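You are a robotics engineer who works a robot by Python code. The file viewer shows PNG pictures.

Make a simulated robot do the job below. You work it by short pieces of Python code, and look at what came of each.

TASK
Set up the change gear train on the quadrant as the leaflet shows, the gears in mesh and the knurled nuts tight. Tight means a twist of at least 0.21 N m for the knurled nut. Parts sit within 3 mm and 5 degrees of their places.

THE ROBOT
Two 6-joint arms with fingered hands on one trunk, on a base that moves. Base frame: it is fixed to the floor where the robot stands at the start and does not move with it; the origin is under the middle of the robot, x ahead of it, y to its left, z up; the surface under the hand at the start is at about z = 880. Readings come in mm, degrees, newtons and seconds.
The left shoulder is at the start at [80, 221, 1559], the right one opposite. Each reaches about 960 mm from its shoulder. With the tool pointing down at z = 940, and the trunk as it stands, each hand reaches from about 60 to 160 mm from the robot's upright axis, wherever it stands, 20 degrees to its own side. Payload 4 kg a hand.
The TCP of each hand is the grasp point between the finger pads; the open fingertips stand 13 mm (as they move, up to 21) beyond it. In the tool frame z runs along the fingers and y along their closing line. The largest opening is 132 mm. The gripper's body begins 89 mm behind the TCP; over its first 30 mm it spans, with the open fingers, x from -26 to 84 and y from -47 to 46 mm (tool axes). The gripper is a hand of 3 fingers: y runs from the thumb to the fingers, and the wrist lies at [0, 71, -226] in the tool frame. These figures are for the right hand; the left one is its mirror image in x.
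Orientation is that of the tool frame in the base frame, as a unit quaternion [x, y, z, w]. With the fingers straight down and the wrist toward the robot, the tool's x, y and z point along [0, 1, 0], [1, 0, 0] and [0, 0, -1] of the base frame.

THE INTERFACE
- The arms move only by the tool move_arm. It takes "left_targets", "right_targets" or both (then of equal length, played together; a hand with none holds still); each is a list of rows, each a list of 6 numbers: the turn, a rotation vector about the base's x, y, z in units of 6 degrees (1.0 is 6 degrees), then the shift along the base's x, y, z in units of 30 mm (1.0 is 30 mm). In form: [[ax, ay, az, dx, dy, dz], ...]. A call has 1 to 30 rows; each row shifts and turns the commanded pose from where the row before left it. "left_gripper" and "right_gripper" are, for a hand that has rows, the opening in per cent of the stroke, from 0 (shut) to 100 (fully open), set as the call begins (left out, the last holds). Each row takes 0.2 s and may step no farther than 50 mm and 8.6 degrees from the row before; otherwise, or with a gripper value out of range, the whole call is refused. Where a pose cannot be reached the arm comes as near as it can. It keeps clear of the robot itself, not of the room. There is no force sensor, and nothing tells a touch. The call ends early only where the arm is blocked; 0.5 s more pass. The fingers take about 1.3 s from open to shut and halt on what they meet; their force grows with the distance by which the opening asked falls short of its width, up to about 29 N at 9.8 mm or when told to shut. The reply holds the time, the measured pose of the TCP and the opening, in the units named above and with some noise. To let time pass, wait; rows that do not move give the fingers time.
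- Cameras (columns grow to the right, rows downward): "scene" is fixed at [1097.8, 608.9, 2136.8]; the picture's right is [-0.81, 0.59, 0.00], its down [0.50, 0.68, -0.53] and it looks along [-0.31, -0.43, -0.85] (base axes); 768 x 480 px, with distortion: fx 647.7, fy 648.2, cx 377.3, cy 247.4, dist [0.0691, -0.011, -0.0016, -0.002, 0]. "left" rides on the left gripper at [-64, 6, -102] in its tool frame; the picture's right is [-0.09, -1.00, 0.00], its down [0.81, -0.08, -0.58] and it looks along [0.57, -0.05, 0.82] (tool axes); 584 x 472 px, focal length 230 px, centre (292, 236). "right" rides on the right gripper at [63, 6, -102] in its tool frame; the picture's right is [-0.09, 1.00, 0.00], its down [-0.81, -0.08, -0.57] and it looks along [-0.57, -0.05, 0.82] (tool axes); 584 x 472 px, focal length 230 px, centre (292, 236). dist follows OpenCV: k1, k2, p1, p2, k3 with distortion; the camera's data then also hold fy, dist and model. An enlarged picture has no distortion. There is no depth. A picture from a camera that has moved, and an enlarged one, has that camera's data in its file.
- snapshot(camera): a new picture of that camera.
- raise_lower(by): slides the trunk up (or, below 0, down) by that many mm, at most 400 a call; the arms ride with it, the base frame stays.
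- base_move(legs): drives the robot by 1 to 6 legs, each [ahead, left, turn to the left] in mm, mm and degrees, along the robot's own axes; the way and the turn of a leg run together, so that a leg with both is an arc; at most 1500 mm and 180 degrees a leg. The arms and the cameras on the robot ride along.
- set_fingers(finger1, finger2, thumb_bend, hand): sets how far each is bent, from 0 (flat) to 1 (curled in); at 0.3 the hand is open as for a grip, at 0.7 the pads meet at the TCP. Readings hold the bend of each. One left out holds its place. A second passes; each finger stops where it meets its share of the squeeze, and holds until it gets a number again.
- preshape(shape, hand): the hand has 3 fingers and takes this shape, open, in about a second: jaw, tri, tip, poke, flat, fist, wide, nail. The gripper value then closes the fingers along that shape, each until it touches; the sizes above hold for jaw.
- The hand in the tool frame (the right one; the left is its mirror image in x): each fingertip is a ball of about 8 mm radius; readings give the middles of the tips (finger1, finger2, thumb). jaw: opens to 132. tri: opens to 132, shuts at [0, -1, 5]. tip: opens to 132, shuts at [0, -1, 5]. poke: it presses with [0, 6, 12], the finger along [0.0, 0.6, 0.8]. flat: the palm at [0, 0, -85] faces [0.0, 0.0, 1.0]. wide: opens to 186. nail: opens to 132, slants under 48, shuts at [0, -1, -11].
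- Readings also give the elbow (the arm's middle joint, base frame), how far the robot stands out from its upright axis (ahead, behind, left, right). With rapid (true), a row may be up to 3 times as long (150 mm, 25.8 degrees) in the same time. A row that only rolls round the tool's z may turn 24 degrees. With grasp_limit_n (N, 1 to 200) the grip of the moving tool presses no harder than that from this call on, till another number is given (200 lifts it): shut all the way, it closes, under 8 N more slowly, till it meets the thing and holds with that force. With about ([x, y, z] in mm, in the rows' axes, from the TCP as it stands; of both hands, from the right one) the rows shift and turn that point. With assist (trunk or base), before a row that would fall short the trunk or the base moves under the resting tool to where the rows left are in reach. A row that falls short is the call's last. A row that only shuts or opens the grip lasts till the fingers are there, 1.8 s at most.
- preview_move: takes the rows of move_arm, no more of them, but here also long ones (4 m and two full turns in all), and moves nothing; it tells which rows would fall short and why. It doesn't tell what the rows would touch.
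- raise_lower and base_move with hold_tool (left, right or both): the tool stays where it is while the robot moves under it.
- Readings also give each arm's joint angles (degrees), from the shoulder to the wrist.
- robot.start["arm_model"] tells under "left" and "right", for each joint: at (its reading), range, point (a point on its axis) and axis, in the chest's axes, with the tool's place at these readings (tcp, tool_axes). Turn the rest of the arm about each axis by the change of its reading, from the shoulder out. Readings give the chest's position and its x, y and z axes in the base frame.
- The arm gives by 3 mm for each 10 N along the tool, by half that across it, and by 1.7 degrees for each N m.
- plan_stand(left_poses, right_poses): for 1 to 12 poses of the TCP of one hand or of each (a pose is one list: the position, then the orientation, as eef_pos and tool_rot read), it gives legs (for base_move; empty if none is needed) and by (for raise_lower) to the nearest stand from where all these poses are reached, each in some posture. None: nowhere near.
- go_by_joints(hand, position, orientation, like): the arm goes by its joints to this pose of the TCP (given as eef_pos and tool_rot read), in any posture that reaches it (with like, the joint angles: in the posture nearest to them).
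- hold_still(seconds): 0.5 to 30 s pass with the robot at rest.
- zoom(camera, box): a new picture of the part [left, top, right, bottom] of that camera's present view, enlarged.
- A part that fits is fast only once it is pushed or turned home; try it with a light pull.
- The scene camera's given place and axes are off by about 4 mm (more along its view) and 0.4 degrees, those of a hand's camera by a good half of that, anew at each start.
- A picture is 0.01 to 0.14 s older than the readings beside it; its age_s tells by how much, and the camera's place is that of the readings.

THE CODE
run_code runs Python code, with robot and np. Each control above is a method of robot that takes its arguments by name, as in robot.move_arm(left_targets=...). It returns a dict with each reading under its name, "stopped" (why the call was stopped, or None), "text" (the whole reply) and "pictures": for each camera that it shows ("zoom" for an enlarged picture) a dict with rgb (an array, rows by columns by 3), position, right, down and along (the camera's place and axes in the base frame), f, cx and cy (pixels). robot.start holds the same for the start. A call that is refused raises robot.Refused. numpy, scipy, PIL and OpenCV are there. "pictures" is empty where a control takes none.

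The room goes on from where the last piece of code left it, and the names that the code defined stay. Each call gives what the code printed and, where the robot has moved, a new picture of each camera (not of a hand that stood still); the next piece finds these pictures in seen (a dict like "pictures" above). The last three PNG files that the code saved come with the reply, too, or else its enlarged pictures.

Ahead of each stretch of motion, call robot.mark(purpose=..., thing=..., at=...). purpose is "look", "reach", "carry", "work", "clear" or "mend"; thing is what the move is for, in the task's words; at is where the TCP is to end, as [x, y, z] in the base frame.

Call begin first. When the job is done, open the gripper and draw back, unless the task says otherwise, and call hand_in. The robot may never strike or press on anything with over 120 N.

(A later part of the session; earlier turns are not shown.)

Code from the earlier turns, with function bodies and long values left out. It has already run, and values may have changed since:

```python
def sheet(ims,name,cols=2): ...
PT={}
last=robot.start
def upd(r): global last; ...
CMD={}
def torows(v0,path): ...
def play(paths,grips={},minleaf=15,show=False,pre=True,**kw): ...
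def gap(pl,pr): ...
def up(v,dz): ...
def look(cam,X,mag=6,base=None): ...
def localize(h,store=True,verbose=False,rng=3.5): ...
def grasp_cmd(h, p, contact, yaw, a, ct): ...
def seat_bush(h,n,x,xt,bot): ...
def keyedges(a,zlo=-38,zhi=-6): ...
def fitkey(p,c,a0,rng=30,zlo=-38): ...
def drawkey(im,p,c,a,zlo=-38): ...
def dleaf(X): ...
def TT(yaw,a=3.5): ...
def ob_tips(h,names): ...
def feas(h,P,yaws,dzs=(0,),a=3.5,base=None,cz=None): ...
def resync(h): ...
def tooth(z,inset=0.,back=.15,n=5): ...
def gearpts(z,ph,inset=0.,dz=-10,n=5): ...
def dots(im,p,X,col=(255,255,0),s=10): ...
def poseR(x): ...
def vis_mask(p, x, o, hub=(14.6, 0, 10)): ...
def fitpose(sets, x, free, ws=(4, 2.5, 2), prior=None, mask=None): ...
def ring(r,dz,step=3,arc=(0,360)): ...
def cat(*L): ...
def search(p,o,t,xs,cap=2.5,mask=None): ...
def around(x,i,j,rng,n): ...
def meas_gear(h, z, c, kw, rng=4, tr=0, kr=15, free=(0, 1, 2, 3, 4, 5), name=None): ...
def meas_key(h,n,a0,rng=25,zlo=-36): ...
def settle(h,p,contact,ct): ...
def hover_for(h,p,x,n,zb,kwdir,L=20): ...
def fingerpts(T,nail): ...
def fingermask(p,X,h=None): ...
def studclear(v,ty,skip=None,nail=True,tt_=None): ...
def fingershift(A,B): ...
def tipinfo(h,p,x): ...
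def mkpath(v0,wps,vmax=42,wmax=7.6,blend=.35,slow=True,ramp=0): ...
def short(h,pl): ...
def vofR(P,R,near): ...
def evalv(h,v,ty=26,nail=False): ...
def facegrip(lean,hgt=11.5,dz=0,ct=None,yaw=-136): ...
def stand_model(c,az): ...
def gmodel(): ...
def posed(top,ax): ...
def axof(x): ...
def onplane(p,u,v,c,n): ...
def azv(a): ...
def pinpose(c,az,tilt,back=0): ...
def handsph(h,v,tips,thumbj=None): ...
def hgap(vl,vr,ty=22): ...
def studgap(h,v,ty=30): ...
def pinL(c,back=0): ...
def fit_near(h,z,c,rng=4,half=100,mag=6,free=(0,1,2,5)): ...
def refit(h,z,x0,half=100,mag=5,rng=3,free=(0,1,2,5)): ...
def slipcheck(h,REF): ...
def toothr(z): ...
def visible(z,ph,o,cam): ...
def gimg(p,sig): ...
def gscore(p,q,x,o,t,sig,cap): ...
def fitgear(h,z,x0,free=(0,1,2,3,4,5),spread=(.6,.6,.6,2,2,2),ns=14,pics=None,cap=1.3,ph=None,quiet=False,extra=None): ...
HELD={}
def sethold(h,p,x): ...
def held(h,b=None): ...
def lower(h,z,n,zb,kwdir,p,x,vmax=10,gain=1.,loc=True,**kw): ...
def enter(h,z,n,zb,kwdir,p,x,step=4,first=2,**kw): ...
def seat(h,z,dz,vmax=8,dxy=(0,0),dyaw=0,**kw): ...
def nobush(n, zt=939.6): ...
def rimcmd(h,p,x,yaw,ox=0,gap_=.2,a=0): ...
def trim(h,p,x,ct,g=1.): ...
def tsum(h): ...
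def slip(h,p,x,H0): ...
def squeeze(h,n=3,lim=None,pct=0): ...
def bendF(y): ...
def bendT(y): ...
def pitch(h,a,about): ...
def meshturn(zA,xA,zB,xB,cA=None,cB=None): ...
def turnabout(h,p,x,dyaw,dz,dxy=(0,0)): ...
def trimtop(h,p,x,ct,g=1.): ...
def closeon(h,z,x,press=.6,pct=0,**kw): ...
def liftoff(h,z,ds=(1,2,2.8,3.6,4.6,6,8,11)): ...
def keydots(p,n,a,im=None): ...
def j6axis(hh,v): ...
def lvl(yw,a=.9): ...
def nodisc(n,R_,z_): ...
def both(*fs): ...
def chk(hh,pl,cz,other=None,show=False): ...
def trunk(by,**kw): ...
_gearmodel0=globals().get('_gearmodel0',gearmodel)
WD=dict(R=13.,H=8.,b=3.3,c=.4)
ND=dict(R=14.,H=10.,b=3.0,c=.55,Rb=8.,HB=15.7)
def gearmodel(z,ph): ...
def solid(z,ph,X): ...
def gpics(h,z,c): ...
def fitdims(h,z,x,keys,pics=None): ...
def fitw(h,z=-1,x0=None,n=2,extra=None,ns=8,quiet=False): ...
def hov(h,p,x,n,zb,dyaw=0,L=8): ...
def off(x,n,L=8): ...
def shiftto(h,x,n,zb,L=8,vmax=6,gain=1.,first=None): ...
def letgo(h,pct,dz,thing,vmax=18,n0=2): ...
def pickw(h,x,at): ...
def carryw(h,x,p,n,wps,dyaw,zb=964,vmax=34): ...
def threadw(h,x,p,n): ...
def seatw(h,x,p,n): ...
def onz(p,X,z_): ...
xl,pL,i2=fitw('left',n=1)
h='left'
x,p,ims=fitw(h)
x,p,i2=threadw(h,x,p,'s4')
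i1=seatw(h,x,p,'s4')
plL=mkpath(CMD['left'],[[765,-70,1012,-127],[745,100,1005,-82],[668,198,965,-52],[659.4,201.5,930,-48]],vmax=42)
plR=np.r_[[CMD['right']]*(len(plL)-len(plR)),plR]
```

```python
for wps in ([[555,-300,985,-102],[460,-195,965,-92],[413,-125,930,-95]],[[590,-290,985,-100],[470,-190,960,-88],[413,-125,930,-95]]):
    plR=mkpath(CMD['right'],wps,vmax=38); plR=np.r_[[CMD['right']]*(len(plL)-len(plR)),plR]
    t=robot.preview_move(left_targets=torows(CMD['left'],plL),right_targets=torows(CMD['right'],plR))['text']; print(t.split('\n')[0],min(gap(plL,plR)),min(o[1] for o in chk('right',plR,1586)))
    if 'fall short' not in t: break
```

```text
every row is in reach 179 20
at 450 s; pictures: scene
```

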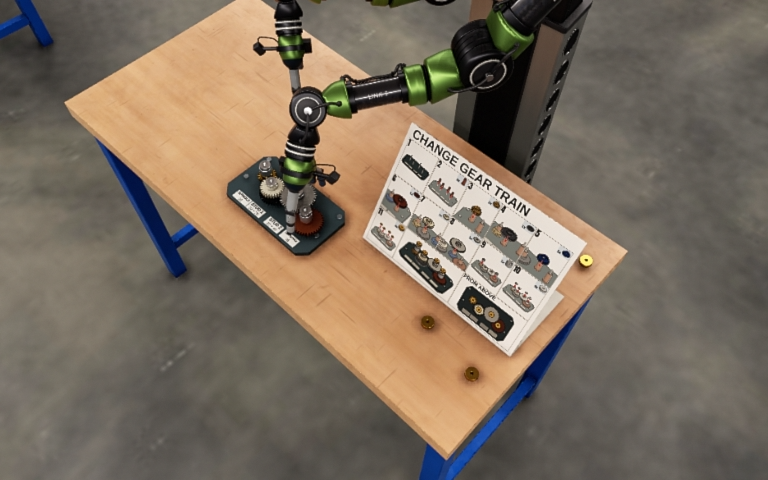

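```python
r=play({'left':plL,'right':plR},{'left':26,'right':26},pre=False)
ND.update(b=3.25)
h='right'
x,p,ims=fitgear(h,-2,[412,-123,895.7,0,0,0],free=(0,1,2),spread=(3,3,1,0,0,0),ns=20)
xl,pL,i1=fitgear('left',-2,[659.4,201.5,895.7,0,0,0],free=(0,1,2),spread=(3,3,1,0,0,0),ns=20)
fitdims(h,-2,x,['H','b','c']); fitdims('left',-2,xl,['H','b','c'])
sheet(ims+i1,'a')
```

```text
left t 454.3 cmd [659.4 201.5 930.  -48.    0.    0. ] err [ 2.5   2.5  -0.5  -0.42  0.11  0.04] open 33.5 cz 1585.8 tips [[-11.5, 24.0, 4.9], [11.4, 25.4, 5.3], [-0.4, -25.7, 4.0]]
right t 454.3 cmd [ 413. -125.  930.  -95.    0.    0.] err [-3.4   2.4   0.6   0.19  0.12  0.11] open 34.1 cz 1585.8 tips [[12.0, 26.2, 5.9], [-12.0, 25.2, 5.6], [-0.5, -26.7, 3.5]]
gear -2 top [ 408.89 -122.59  896.48] tilt [0. 0.] kw 0.00 bottom [ 408.89 -122.59  876.48] score 0.75 alts [(np.float64(0.747), 0.0), (np.float64(0.747), 0.0), (np.float64(0.747), 0.0)]
   tool top [ 0.16 -0.3  36.38] axis [-0.14 -0.1 ] kw-yaw 94.95 TCP [ 408.79 -122.94  932.86]
gear -2 top [658.53 201.62 895.35] tilt [0. 0.] kw 0.00 bottom [658.53 201.62 875.35] score 0.91 alts [(np.float64(0.914), 0.0), (np.float64(0.914), 0.0), (np.float64(0.914), 0.0)]
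   tool top [-3.61 -0.27 34.29] axis [ 0.03 -0.03] kw-yaw 48.26 TCP [661.4  203.8  929.64]
-0.603 [ 408.52 -122.5   895.69] {'H': np.float64(10.78), 'b': np.float64(3.37), 'c': np.float64(0.53)}
-0.831 [657.3  200.1  899.74] {'H': np.float64(9.04), 'b': np.float64(3.2), 'c': np.float64(1.07)}
at 454 s; pictures: scene, right, left, a.png
```

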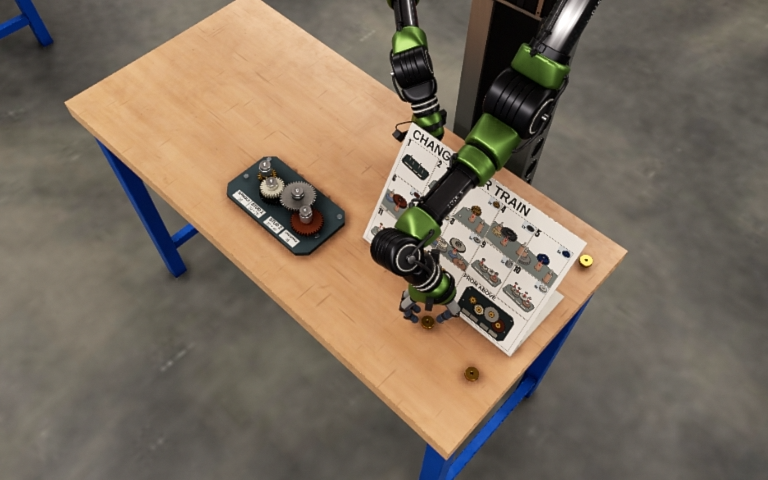

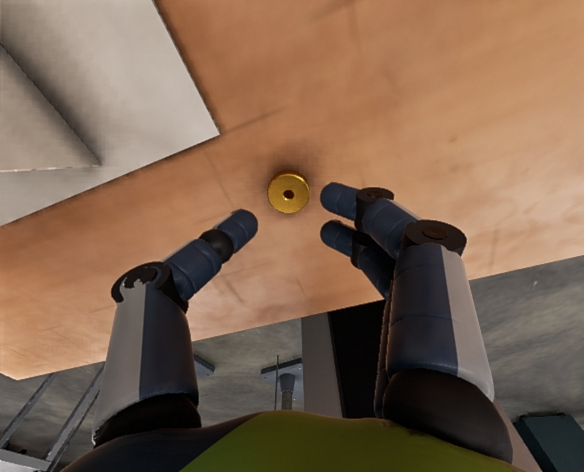

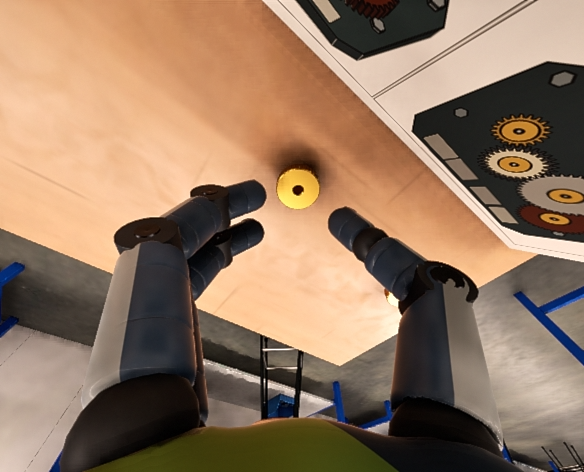

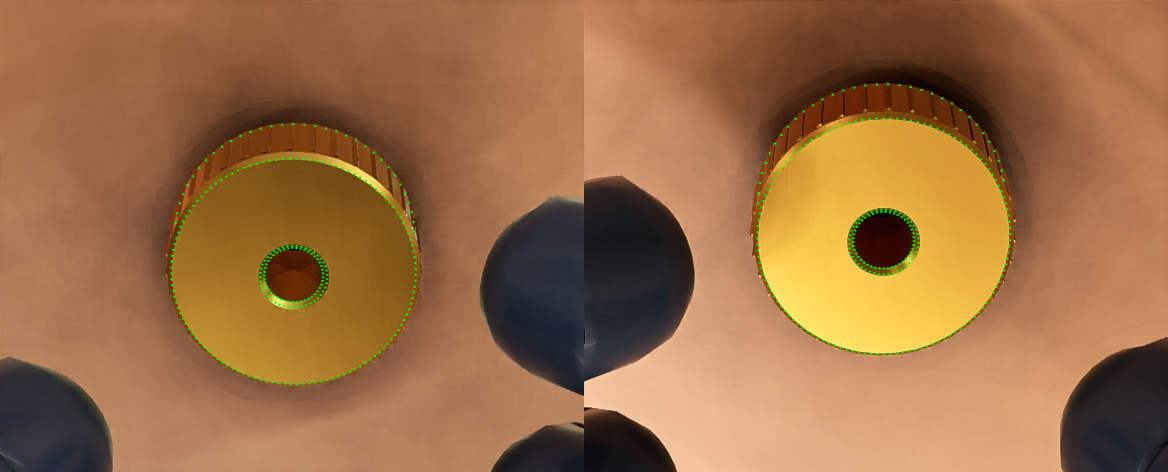

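```python
def gearmodel(z,ph):
    if z==-1: d=WD; return cat(ring(d['R']-d['c'],0,4),ring(d['R'],-d['c'],4),ring(d['R'],-d['H']+d['c'],4),ring(d['b']+d['c'],0,10),ring(d['b'],-d['c'],10))
    if z==-2: d=ND; return cat(ring(d['R']-d['c'],0,3),ring(d['R'],-d['c'],5),ring(d['R'],-d['H']+d['c'],5),ring(d['b']+d['c'],0,8),ring(d['b'],-d['c'],8))
    return _gearmodel0(z,ph)
ND.update(b=3.3,c=.6,H=10.5,HB=16.)
x,p,ims=fitgear(h,-2,x,free=(0,1,2),ns=8)
v=grasp_cmd(h,p,onz(p,x[:3],896.2),-95,0,[-.2,2.2,.3])
r=play({h:mkpath(CMD[h],[v],vmax=14)},pre=True)
x,p,ims=fitgear(h,-2,x,ns=12,free=(0,1,2),spread=(1.5,1.5,1,0,0,0)); tipinfo(h,p,x); fitdims(h,-2,x,['H','b','c']); sheet(ims+[look(h,x[:3]-[0,0,3])['rgb']],'a')
```

```text
gear -2 top [ 408.78 -122.56  896.35] tilt [0. 0.] kw 0.00 bottom [ 408.78 -122.56  876.35] score 0.83 alts [(np.float64(0.829), 0.0), (np.float64(0.829), 0.0), (np.float64(0.829), 0.0)]
   tool top [ 0.05 -0.31 36.52] axis [-0.14 -0.1 ] kw-yaw 94.95 TCP [ 408.79 -122.94  932.86]
right t 455.5 cmd [ 413.31 -122.43  893.64  -95.      0.     -0.  ] err [-2.61  1.53  1.96  0.19  0.12  0.11] open 34.1 cz 1585.9 tips [[12.0, 26.2, 5.9], [-12.0, 25.2, 5.6], [-0.5, -26.7, 3.5]]
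gear -2 top [ 408.58 -123.12  893.84] tilt [0. 0.] kw 0.00 bottom [ 408.58 -123.12  873.84] score 0.92 alts [(np.float64(0.918), 0.0), (np.float64(0.918), 0.0), (np.float64(0.918), 0.0)]
   tool top [-0.91  2.47  0.78] axis [-0.19 -0.13] kw-yaw 95.00 TCP [ 409.71 -120.74  894.63]
tips below top [5.2 4.8 2.7] radius [27.  25.3 29.2]
-0.828 [ 405.87 -122.63  889.55] {'H': np.float64(11.44), 'b': np.float64(4.05), 'c': np.float64(-0.0)}
at 455 s; pictures: scene, right, a.png
```

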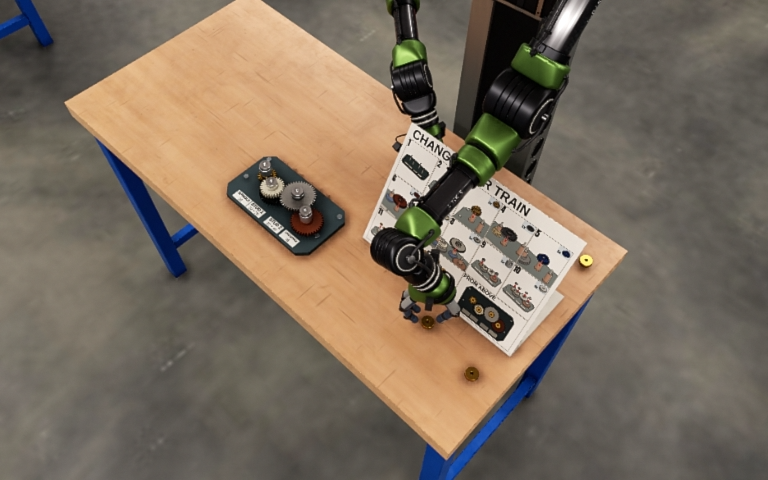

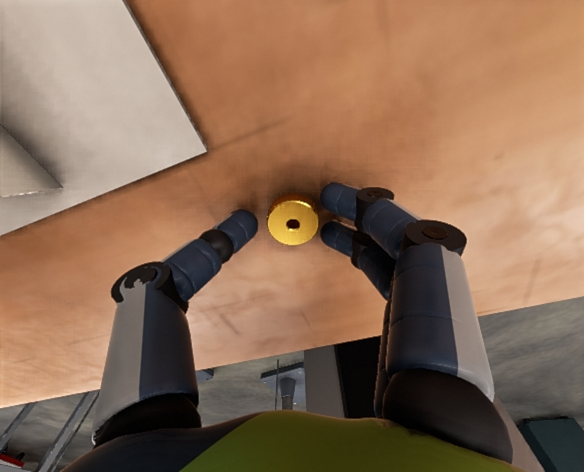

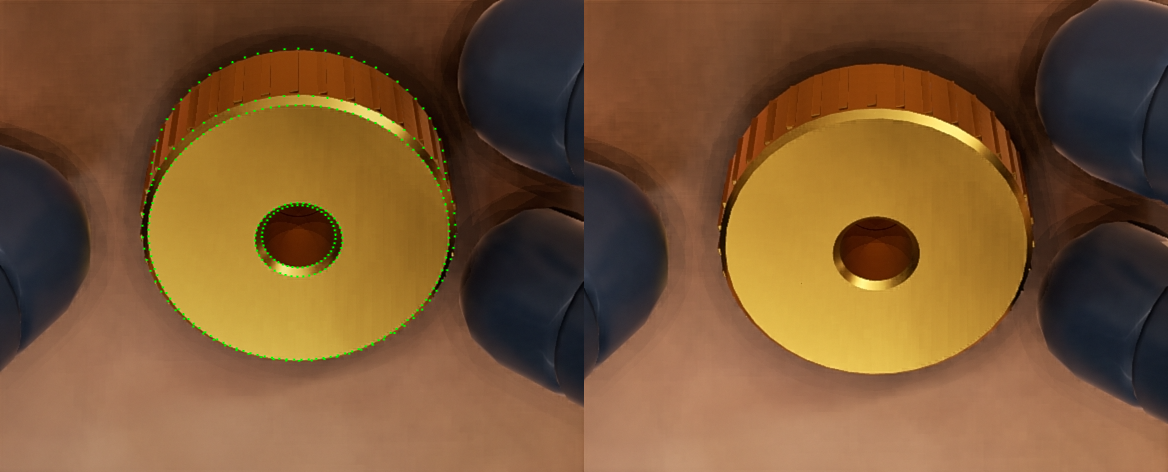

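```python
ND.update(H=10.,HB=15.)
def pickn(h,x,at,dz=0,lim=15):
    v=up(CMD[h],dz); r=play({h:np.array([v]*4)},{h:0},pre=False,grasp_limit_n=lim); print(tsum(h))
    x,p,ims=fitgear(h,-2,x,ns=12,free=(0,1,2,3,4),spread=(1.5,1.5,1,3,3,0)); tipinfo(h,p,x); sethold(h,p,x); H0=HELD[h]
    if not 17<last[h+'_opening']<25: print('odd opening'); return x,p,ims
    robot.mark(purpose='carry',thing='knurled nut',at=[float(a) for a in at])
    r=play({h:np.array([up(CMD[h],d) for d in (2,6,12,20)])},pre=False,minleaf=10)
    x,p,i2=fitgear(h,-2,held(h),ns=16,free=(0,1,2,3,4),spread=(1,1,3,4,4,0)); tipinfo(h,p,x); slip(h,p,x,H0); return x,p,ims+i2
x,p,ims=pickn(h,x,[*PT['s2'][:2],970],dz=-.5); sheet(ims,'a')
```

```text
right t 456.9 cmd [ 413.31 -122.43  893.14  -95.      0.     -0.  ] err [-3.01  1.03  0.56  0.19  0.11 -0.  ] open 19.7 cz 1585.8 tips [[11.9, 16.9, 5.2], [-12.0, 17.3, 5.6], [0.4, -18.1, 4.7]]
35.2
gear -2 top [ 409.94 -121.7   895.08] tilt [ 1.84 -0.42] kw 0.00 bottom [ 410.09 -121.05  875.09] score 0.92 alts [(np.float64(0.919), 0.1), (np.float64(0.919), 0.1), (np.float64(0.919), 0.1)]
   tool top [-0.74  1.79 -0.34] axis [-0.38  1.72] kw-yaw 94.94 TCP [ 410.83 -119.97  894.75]
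tips below top [5.2 5.4 5.6] radius [19.8 19.3 19.8]
right t 458.2 cmd [ 413.31 -122.43  913.14  -95.      0.     -0.  ] err [-2.11  0.73  0.46  0.19  0.12  0.11] open 19.6 cz 1585.8 tips [[11.9, 16.9, 5.2], [-12.0, 17.3, 5.6], [0.4, -18.1, 4.7]]
gear -2 top [ 410.2  -124.27  913.46] tilt [ 1.75 -0.17] kw 0.00 bottom [ 410.26 -123.66  893.47] score 0.92 alts [(np.float64(0.923), 0.0), (np.float64(0.923), 0.0), (np.float64(0.923), 0.0)]
   tool top [-0.93  1.65 -0.03] axis [-0.22  1.69] kw-yaw 94.94 TCP [ 411.27 -122.71  913.43]
tips below top [4.8 5.1 5.3] radius [20.  19.3 19.6]
slip [-0.19 -0.15  0.31] [-0.03 -0.16 -0.  ] sum 35.2 19.6
at 458 s; pictures: scene, right, a.png
```

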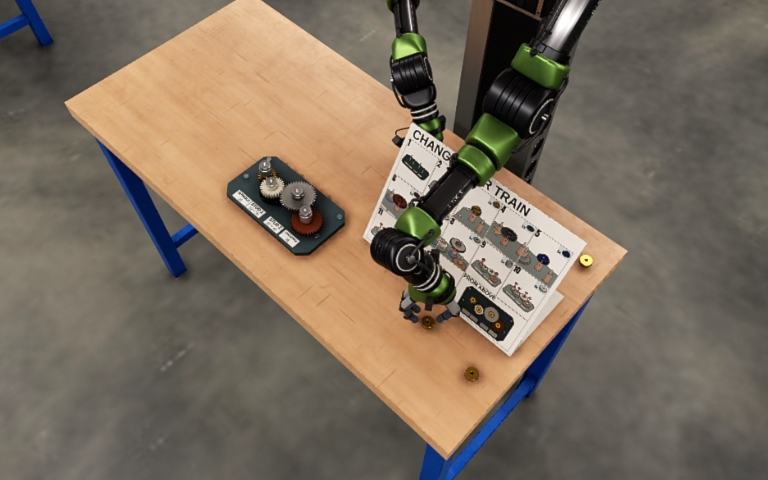

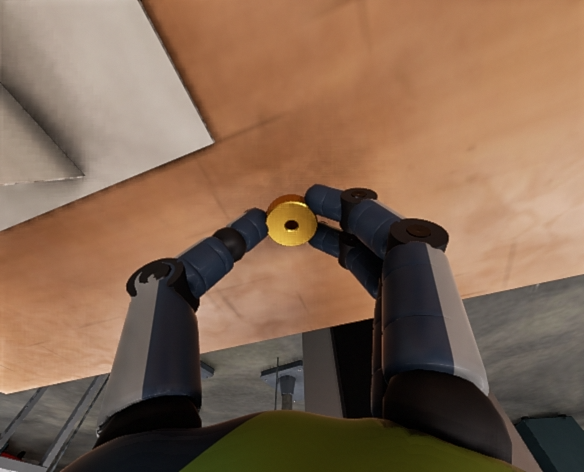

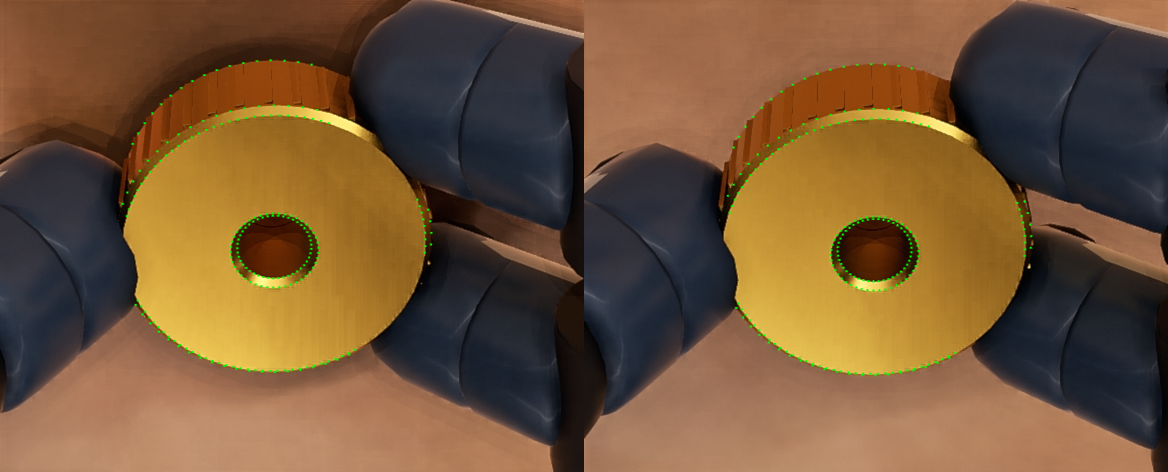

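```python
NL=15.3
sethold(h,p,x); H0=HELD[h]; v=hov(h,p,x,'s2',963.5,39,L=NL)
pl=mkpath(CMD[h],[np.r_[w,v[4:]*.5] for w in [[450,-190,950,-90],[620,-250,985,-72]]]+[v],vmax=38,ramp=2); short(h,pl); print(v)
r=play({h:pl})
localize(h); x,p,ims=fitw(h,-2); slip(h,p,x,H0); bot=off(x,'s2',NL); sethold(h,p,x)
sheet(ims+[look('scene',np.r_[PT['s2'][:2],962],6)['rgb']],'a')
```

```text
13 rows; min margin 7 min leaf 18 gap 193
[ 745.72 -266.79  978.42  -56.     -1.47   -0.97]
right t 461.6 cmd [ 745.72 -266.79  978.42  -56.     -1.47   -0.97] err [-5.22 -2.41  0.98 -0.03  0.04  0.17] open 19.6 cz 1585.6 tips [[11.9, 16.9, 5.2], [-12.0, 17.3, 5.6], [0.4, -18.1, 4.7]]
localize right n 9 dv [ 0.71 -0.46 -0.76  0.08 -0.03 -0.04] px {'l0a': 0.3, 'l1a': 0.2, 'l1b': 0.2, 'l2a': 0.2, 'l2b': 0.3, 'l2c': 0.1, 'l4c': 0.1, 'l4a': 0.6, 'bolt4': 0.6}
gear -2 top [ 742.32 -270.25  981.52] tilt [-0.03  0.14] kw 38.85 bottom [ 742.27 -270.26  961.52] score 0.94 alts [(np.float64(0.94), 0.9), (np.float64(0.94), 0.9), (np.float64(0.94), 0.9)]
   tool top [-0.62  1.66 -0.54] axis [-0.02  1.69] kw-yaw 94.95 TCP [ 741.92 -268.53  980.93]
slip [ 0.32  0.02 -0.54] [-0.01 -0.18 -0.01] sum 35.2 19.6
bottom offset [-1.52 -1.3 ] z 966.2 tilt [-0.03  0.11]
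at 462 s; pictures: scene, right, a.png
```

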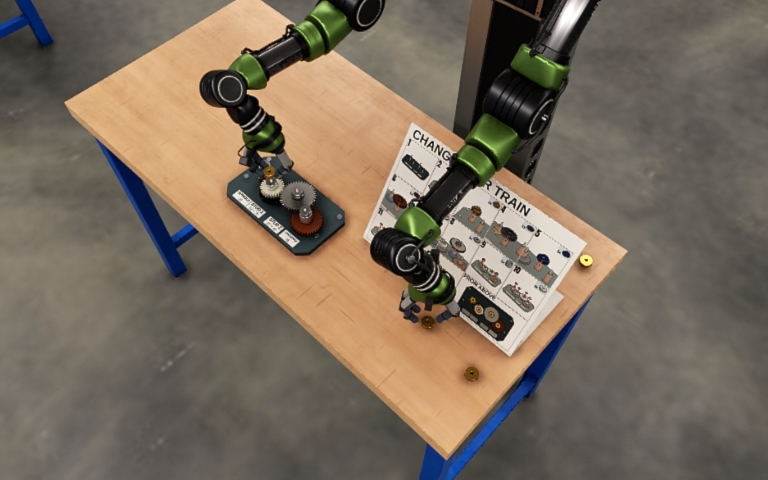

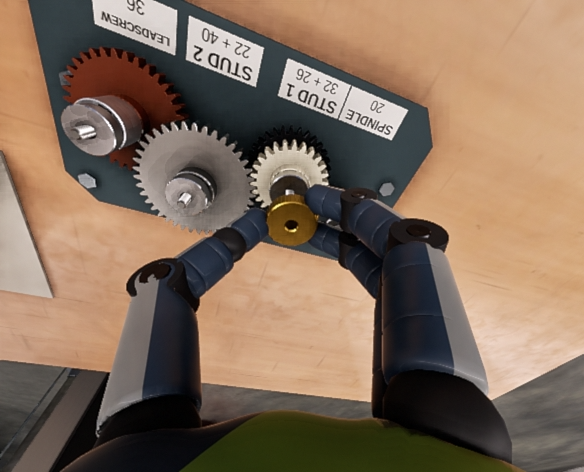

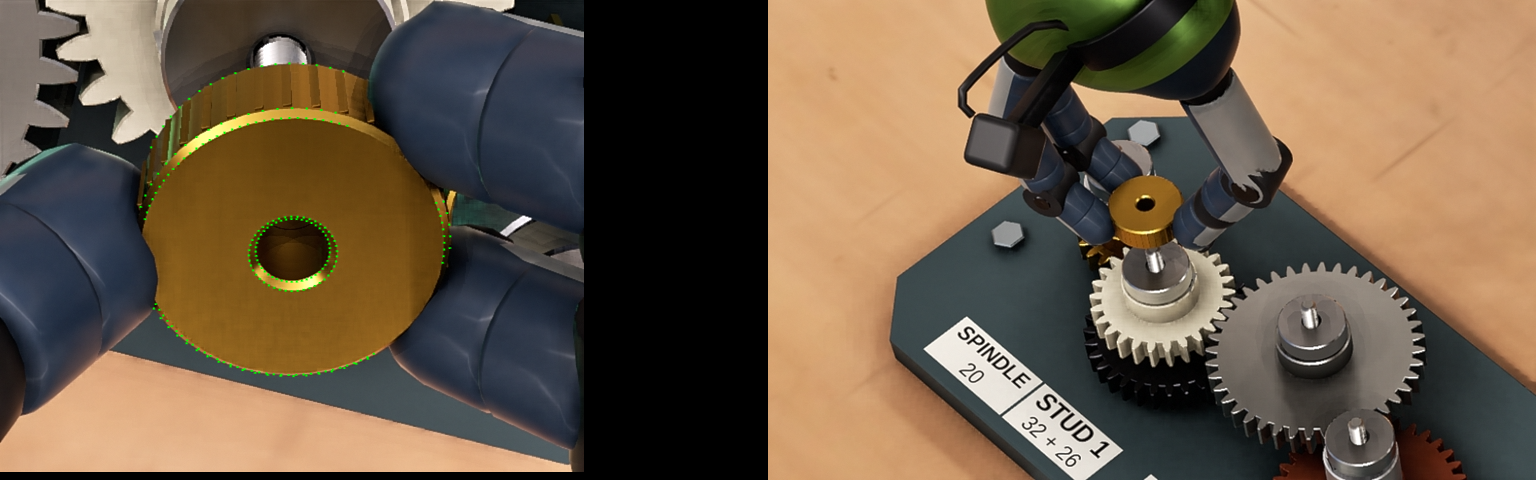

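```python
def centre(h,x,n,zb=959.5,tol=.8):
    for i in range(4):
        bot=x[:3]+poseR(x)@[0,0,-NL]
        if np.linalg.norm(bot[:2]-PT[n][:2])<tol and bot[2]<zb+1.8: break
        r=shiftto(h,x,n,zb if i==0 else max(zb-.7,bot[2]-.4),L=NL,gain=.8); localize(h); x,p,ims=fitw(h,-2); off(x,n,NL); sethold(h,p,x)
    return x,p,ims
x,p,ims=centre(h,x,'s2'); sheet(ims,'a')
```

```text
right t 462.3 cmd [ 746.93 -265.75  971.68  -56.     -1.47   -0.97] err [-4.53 -0.45  0.72  0.08 -0.04  0.03] open 19.6 cz 1585.6 tips [[11.9, 16.9, 5.2], [-12.0, 17.3, 5.6], [0.4, -18.1, 4.7]]
localize right n 10 dv [ 0.3  -1.38 -0.48  0.06  0.01 -0.03] px {'l0a': 0.1, 'l1a': 0.1, 'l1b': 0.0, 'l2a': 0.1, 'l2b': 0.2, 'l2c': 0.1, 'l2d': 0.1, 'l4c': 0.1, 'l4a': 0.2, 'bolt4': 0.4}
gear -2 top [ 743.55 -268.3   973.62] tilt [0.16 0.13] kw 38.87 bottom [ 743.51 -268.25  953.62] score 0.95 alts [(np.float64(0.95), 0.0), (np.float64(0.95), 0.0), (np.float64(0.95), 0.0)]
   tool top [-0.63  1.66 -0.53] axis [-0.12  2.03] kw-yaw 94.95 TCP [ 743.16 -266.59  973.04]
bottom offset [-0.31  0.68] z 958.3 tilt [0.16 0.12]
at 462 s; pictures: scene, right, a.png
```

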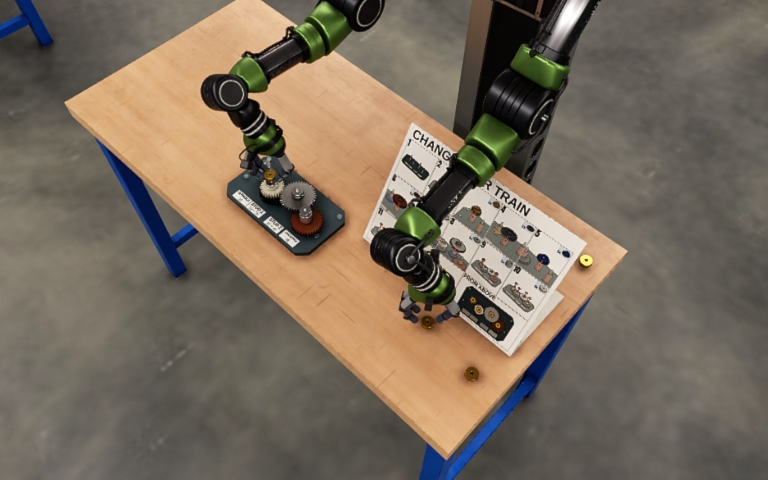

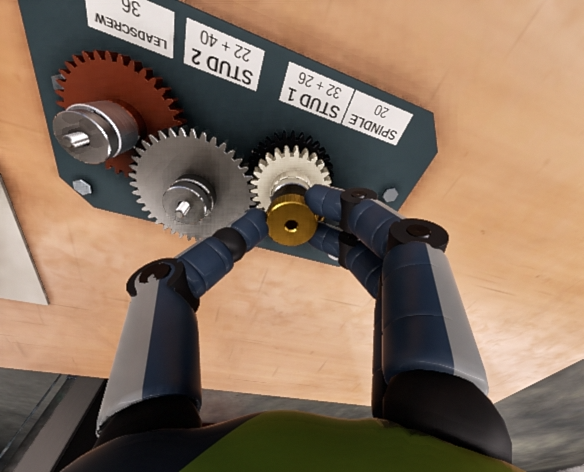

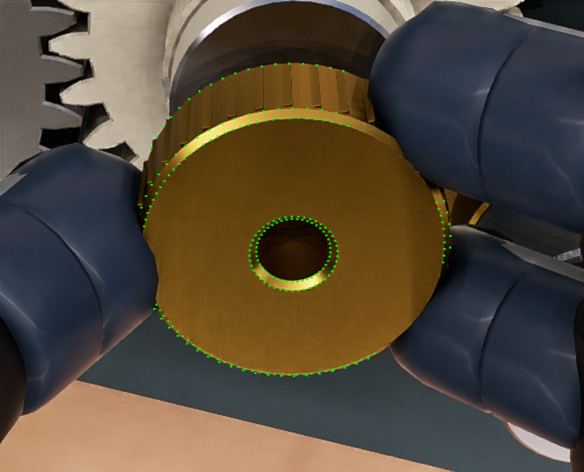

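```python
H0=HELD[h]
r=shiftto(h,x,'s2',954.3,L=NL,vmax=1.5,gain=.6)
localize(h); x,p,ims=fitw(h,-2); slip(h,p,x,H0); off(x,'s2',NL); sheet(ims,'a')
```

```text
right t 463.1 cmd [ 747.12 -266.16  967.66  -56.     -1.47   -0.97] err [-3.12  0.16  2.84 -0.17 -0.15 -0.  ] open 19.6 cz 1585.6 tips [[11.9, 16.9, 5.2], [-12.0, 17.3, 5.6], [0.4, -18.1, 4.7]]
localize right n 11 dv [ 1.3   0.26  0.47 -0.   -0.04  0.02] px {'l0a': 0.3, 'l1a': 0.4, 'l1b': 0.2, 'l2a': 0.3, 'l2b': 0.1, 'l2c': 0.1, 'l2d': 0.3, 'l4c': 0.1, 'l4d': 0.9, 'l4a': 0.4, 'bolt4': 0.4}
gear -2 top [ 744.84 -267.62  971.67] tilt [-0.8   0.91] kw 38.84 bottom [ 744.52 -267.9   951.68] score 0.94 alts [(np.float64(0.938), 0.0), (np.float64(0.938), 0.0), (np.float64(0.938), 0.0)]
   tool top [-0.65  1.65 -0.62] axis [1.08 1.74] kw-yaw 94.95 TCP [ 744.47 -265.91  971.  ]
slip [-0.   -0.01 -0.1 ] [-0.31 -1.2  -0.04] sum 35.2 19.6
bottom offset [0.78 1.12] z 956.4 tilt [-0.81  0.89]
at 463 s; pictures: scene, a.png
```

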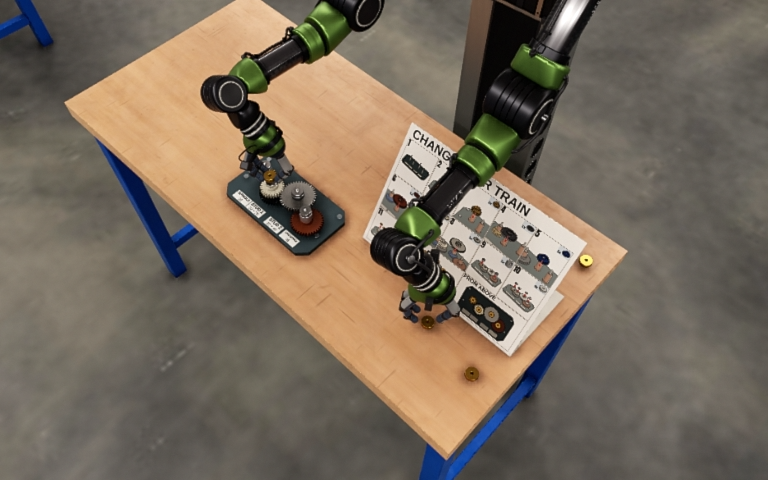

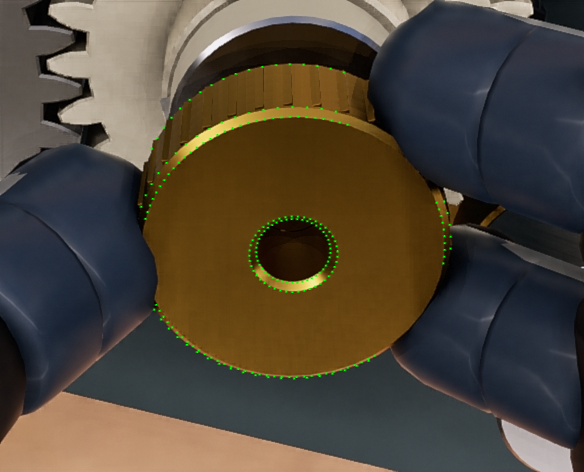

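```python
r=play({h:np.array([CMD[h]+[-.9,-1.2,0,0,0,0]])},pre=False)
localize(h); x,p,ims=fitw(h,-2); slip(h,p,x,H0); off(x,'s2',NL); sheet(ims,'a')
```

```text
right t 463.4 cmd [ 746.22 -267.36  967.66  -56.     -1.47   -0.97] err [-2.32  1.46  2.74 -0.17 -0.12 -0.11] open 19.6 cz 1585.6 tips [[11.9, 16.9, 5.2], [-12.0, 17.3, 5.6], [0.4, -18.1, 4.7]]
localize right n 11 dv [ 1.33  0.22  0.53 -0.   -0.03  0.02] px {'l0a': 0.3, 'l1a': 0.3, 'l1b': 0.2, 'l2a': 0.2, 'l2b': 0.1, 'l2c': 0.2, 'l2d': 0.2, 'l4c': 0.1, 'l4d': 0.9, 'l4a': 0.3, 'bolt4': 0.4}
gear -2 top [ 744.79 -267.52  971.55] tilt [-1.21  1.18] kw 38.83 bottom [ 744.38 -267.94  951.56] score 0.94 alts [(np.float64(0.938), 0.0), (np.float64(0.938), 0.1), (np.float64(0.938), 0.0)]
   tool top [-0.67  1.68 -0.67] axis [1.54 1.58] kw-yaw 94.95 TCP [ 744.42 -265.78  970.82]
slip [ 0.    0.02 -0.18] [-0.94 -1.61 -0.05] sum 35.2 19.6
bottom offset [0.76 1.02] z 956.3 tilt [-1.59  0.86]
at 463 s; pictures: scene, a.png
```

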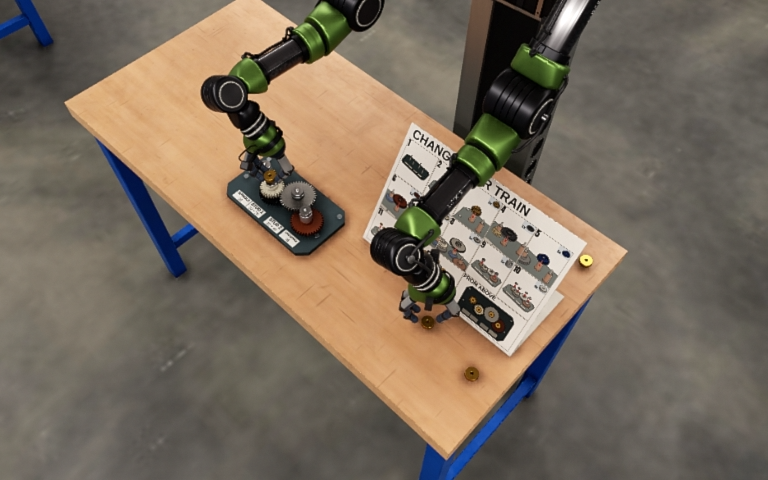

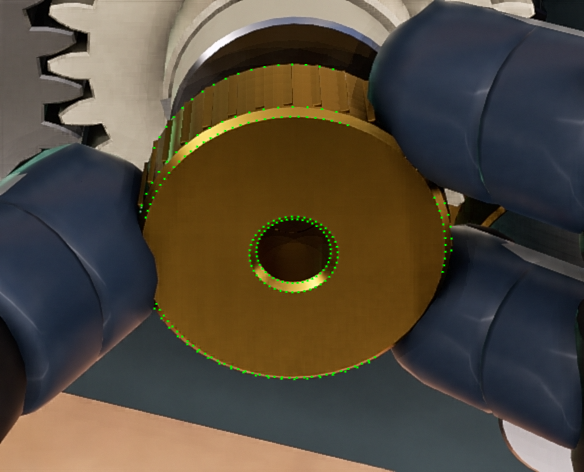

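```python
localize(h); x,p,ims=fitw(h,-2,n=3); slip(h,p,x,H0); off(x,'s2',NL)
y_,_,i2=fitgear(h,26,np.r_[PT['s2'][:2],938.5,0,0,-136.5],ns=6,free=(0,1,2,5),extra=both(nodisc('s2',15,962),nodisc('s2',15,971),nodisc('s2',13.5,947)))
sheet(ims+[look('scene',np.r_[PT['s2'][:2],962],6)['rgb']]+i2,'a')
```

```text
localize right n 11 dv [ 1.32  0.22  0.53 -0.   -0.03  0.02] px {'l0a': 0.3, 'l1a': 0.3, 'l1b': 0.2, 'l2a': 0.2, 'l2b': 0.1, 'l2c': 0.2, 'l2d': 0.2, 'l4c': 0.1, 'l4d': 0.9, 'l4a': 0.3, 'bolt4': 0.4}
gear -2 top [ 744.8  -267.5   971.54] tilt [-2.01  0.61] kw 38.83 bottom [ 744.59 -268.2   951.56] score 0.94 alts [(np.float64(0.94), 0.0), (np.float64(0.94), 0.1), (np.float64(0.938), 0.8)]
   tool top [-0.65  1.66 -0.66] axis [1.52 0.61] kw-yaw 94.95 TCP [ 744.42 -265.78  970.82]
slip [-0.02  0.   -0.12] [-1.41 -1.65 -0.05] sum 35.2 19.6
bottom offset [0.8  0.91] z 956.2 tilt [-2.01  0.62]
gear 26 top [ 744.05 -269.35  939.07] tilt [0. 0.] kw -136.60 bottom [ 744.05 -269.35  919.07] score 0.78 alts [(np.float64(0.783), 0.0), (np.float64(0.783), 0.0), (np.float64(0.783), 0.0)]
   tool top [-2.24  1.69 31.83] axis [-0.11  1.93] kw-yaw -80.48 TCP [ 744.42 -265.78  970.82]
at 463 s; pictures: a.png
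```

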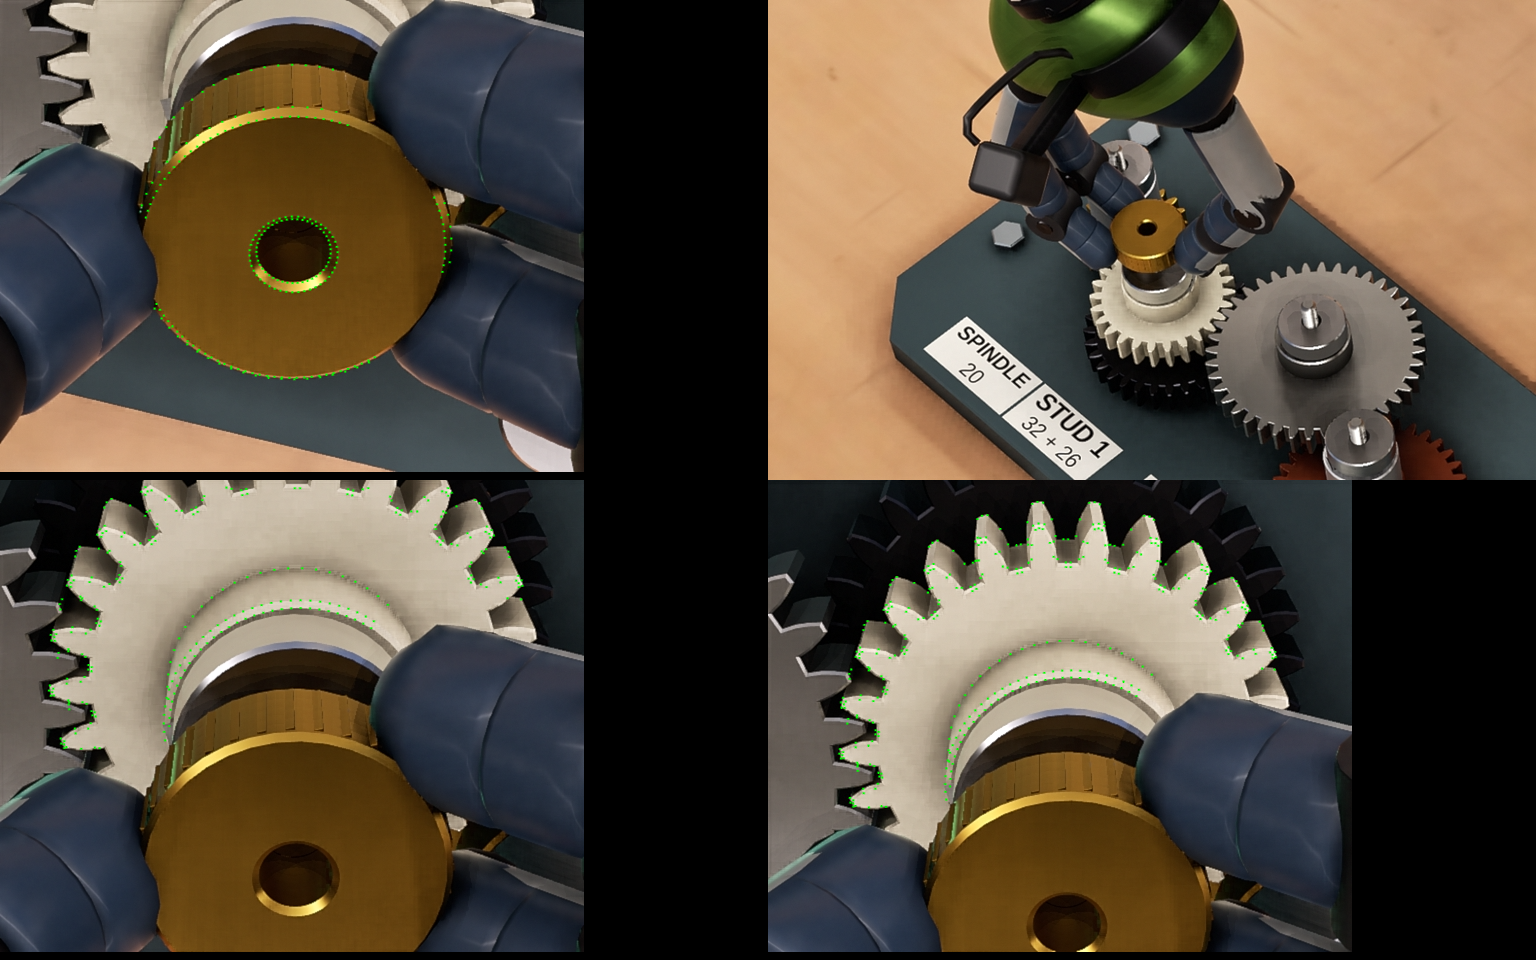

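```python
c0=CMD[h].copy()
r=play({h:np.array([c0+[-.3,-.4,1.0,0,0,0],c0+[-.5,-.6,1.0,0,0,0],c0+[-.5,-.6,0,0,0,0]])},pre=False)
localize(h); x,p,ims=fitw(h,-2); slip(h,p,x,H0); off(x,'s2',NL); sheet(ims,'a')
```

```text
right t 465.0 cmd [ 745.72 -267.96  967.66  -56.     -1.47   -0.97] err [-2.32 -0.74  2.44 -0.17 -0.12 -0.11] open 19.6 cz 1585.6 tips [[11.9, 16.9, 5.2], [-12.0, 17.3, 5.6], [0.4, -18.1, 4.7]]
localize right n 10 dv [ 1.17  0.62 -0.66  0.02 -0.   -0.07] px {'l0a': 0.2, 'l1a': 0.2, 'l1b': 0.1, 'l2a': 0.3, 'l2b': 0.3, 'l2c': 0.0, 'l2d': 0.2, 'l4c': 0.2, 'l4a': 0.5, 'bolt4': 0.8}
gear -2 top [ 744.32 -269.13  970.58] tilt [-0.02  0.15] kw 38.84 bottom [ 744.26 -269.14  950.58] score 0.95 alts [(np.float64(0.951), 0.0), (np.float64(0.951), 0.0), (np.float64(0.951), 0.0)]
   tool top [-0.72  1.65 -0.45] axis [-0.01  1.92] kw-yaw 94.95 TCP [ 744.   -267.38  970.08]
slip [-0.07 -0.01  0.07] [-0.11 -0.09 -0.  ] sum 35.2 19.6
bottom offset [ 0.46 -0.19] z 955.3 tilt [-0.02  0.13]
at 465 s; pictures: scene, a.png
```

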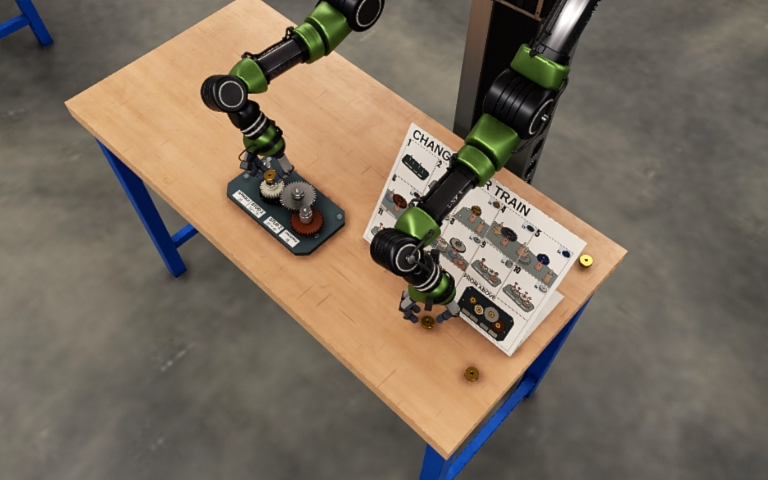

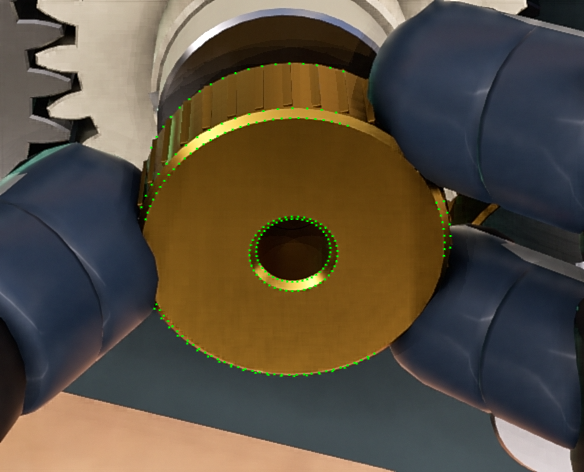

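```python
c0=CMD[h].copy()
r=play({h:np.array([c0+[-.1,0,-d,0,0,0] for d in (1,2,3)])},pre=False)
localize(h); x,p,ims=fitw(h,-2); slip(h,p,x,H0); off(x,'s2',NL); sheet(ims,'a')
```

```text
right t 466.1 cmd [ 745.62 -267.96  964.66  -56.     -1.47   -0.97] err [-2.12  0.76  0.74 -0.17 -0.12 -0.11] open 19.6 cz 1585.6 tips [[11.9, 16.9, 5.2], [-12.0, 17.3, 5.6], [0.4, -18.1, 4.7]]
localize right n 8 dv [ 0.89 -1.51 -0.75  0.06  0.04 -0.07] px {'l0a': 0.3, 'l1a': 0.3, 'l1b': 0.2, 'l2a': 0.0, 'l2b': 0.2, 'l2c': 0.1, 'l4c': 0.3, 'l4a': 0.3}
gear -2 top [ 744.13 -268.93  967.28] tilt [-0.11  0.1 ] kw 38.81 bottom [ 744.1  -268.97  947.28] score 0.95 alts [(np.float64(0.948), 0.0), (np.float64(0.948), 0.0), (np.float64(0.948), 0.1)]
   tool top [-0.75  1.65 -0.42] axis [0.   1.81] kw-yaw 94.95 TCP [ 743.85 -267.16  966.81]
slip [-0.11 -0.01  0.11] [-0.21 -0.14 -0.  ] sum 35.2 19.6
bottom offset [ 0.28 -0.02] z 952.0 tilt [-0.12  0.11]
at 466 s; pictures: scene, right, a.png
```

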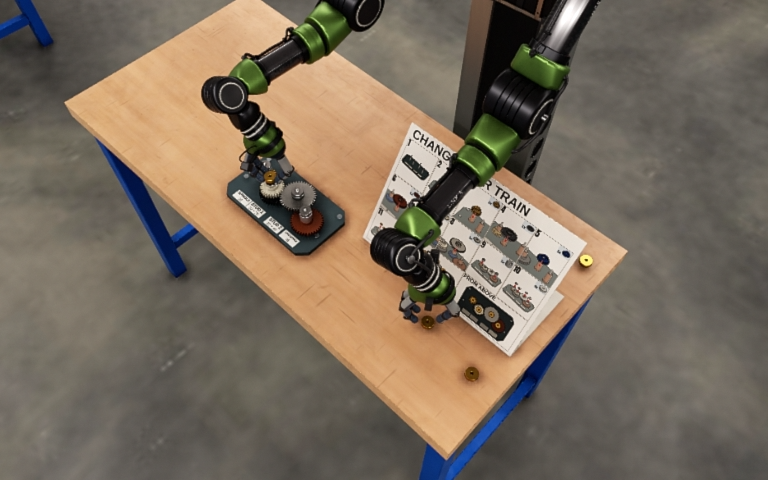

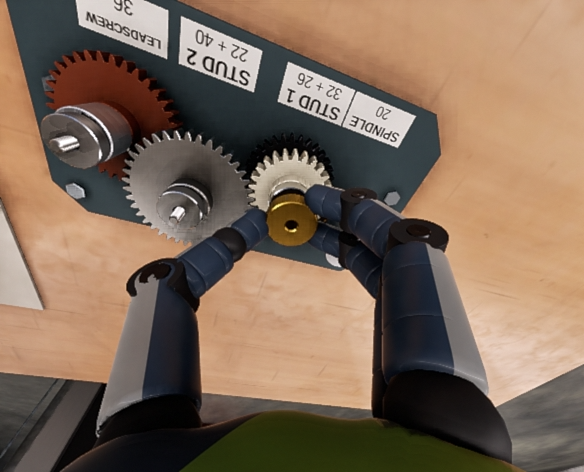

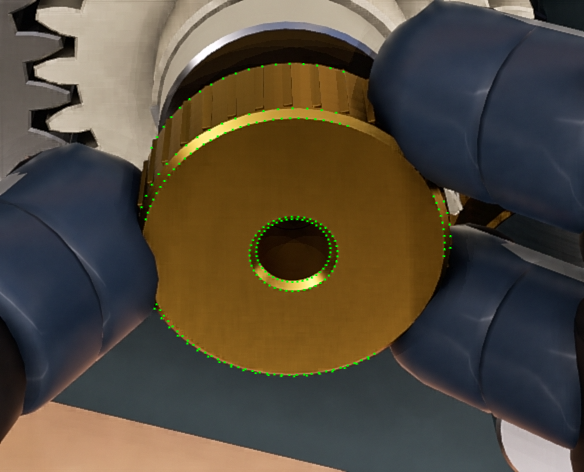

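```python
c0=CMD[h].copy()
r=play({h:np.array([c0+[0,0,-d,0,0,0] for d in (1,2,3)])},pre=False)
localize(h); x,p,ims=fitw(h,-2); slip(h,p,x,H0); off(x,'s2',NL); sheet(ims,'a')
```

```text
right t 466.9 cmd [ 745.62 -267.96  961.66  -56.     -1.47   -0.97] err [-2.12  0.76  2.74 -0.17 -0.12 -0.11] open 19.6 cz 1585.7 tips [[11.9, 16.9, 5.2], [-12.0, 17.3, 5.6], [0.4, -18.1, 4.7]]
localize right n 9 dv [ 1.69 -1.52 -0.51  0.07 -0.01 -0.04] px {'l0a': 0.2, 'l1a': 0.1, 'l1b': 0.0, 'l2a': 0.2, 'l2b': 0.3, 'l2c': 0.0, 'l4c': 0.1, 'l4a': 0.3, 'bolt4': 0.4}
gear -2 top [ 743.82 -269.04  966.11] tilt [0.33 0.72] kw 38.82 bottom [ 743.57 -268.92  946.11] score 0.94 alts [(np.float64(0.943), 0.0), (np.float64(0.943), 0.0), (np.float64(0.943), 0.0)]
   tool top [-0.75  1.77 -0.71] axis [0.35 2.54] kw-yaw 94.95 TCP [ 743.47 -267.18  965.34]
slip [-0.11  0.11 -0.19] [ 0.48 -0.47 -0.02] sum 35.2 19.6
bottom offset [-0.2  -0.01] z 950.8 tilt [0.31 0.7 ]
at 467 s; pictures: scene, a.png
```

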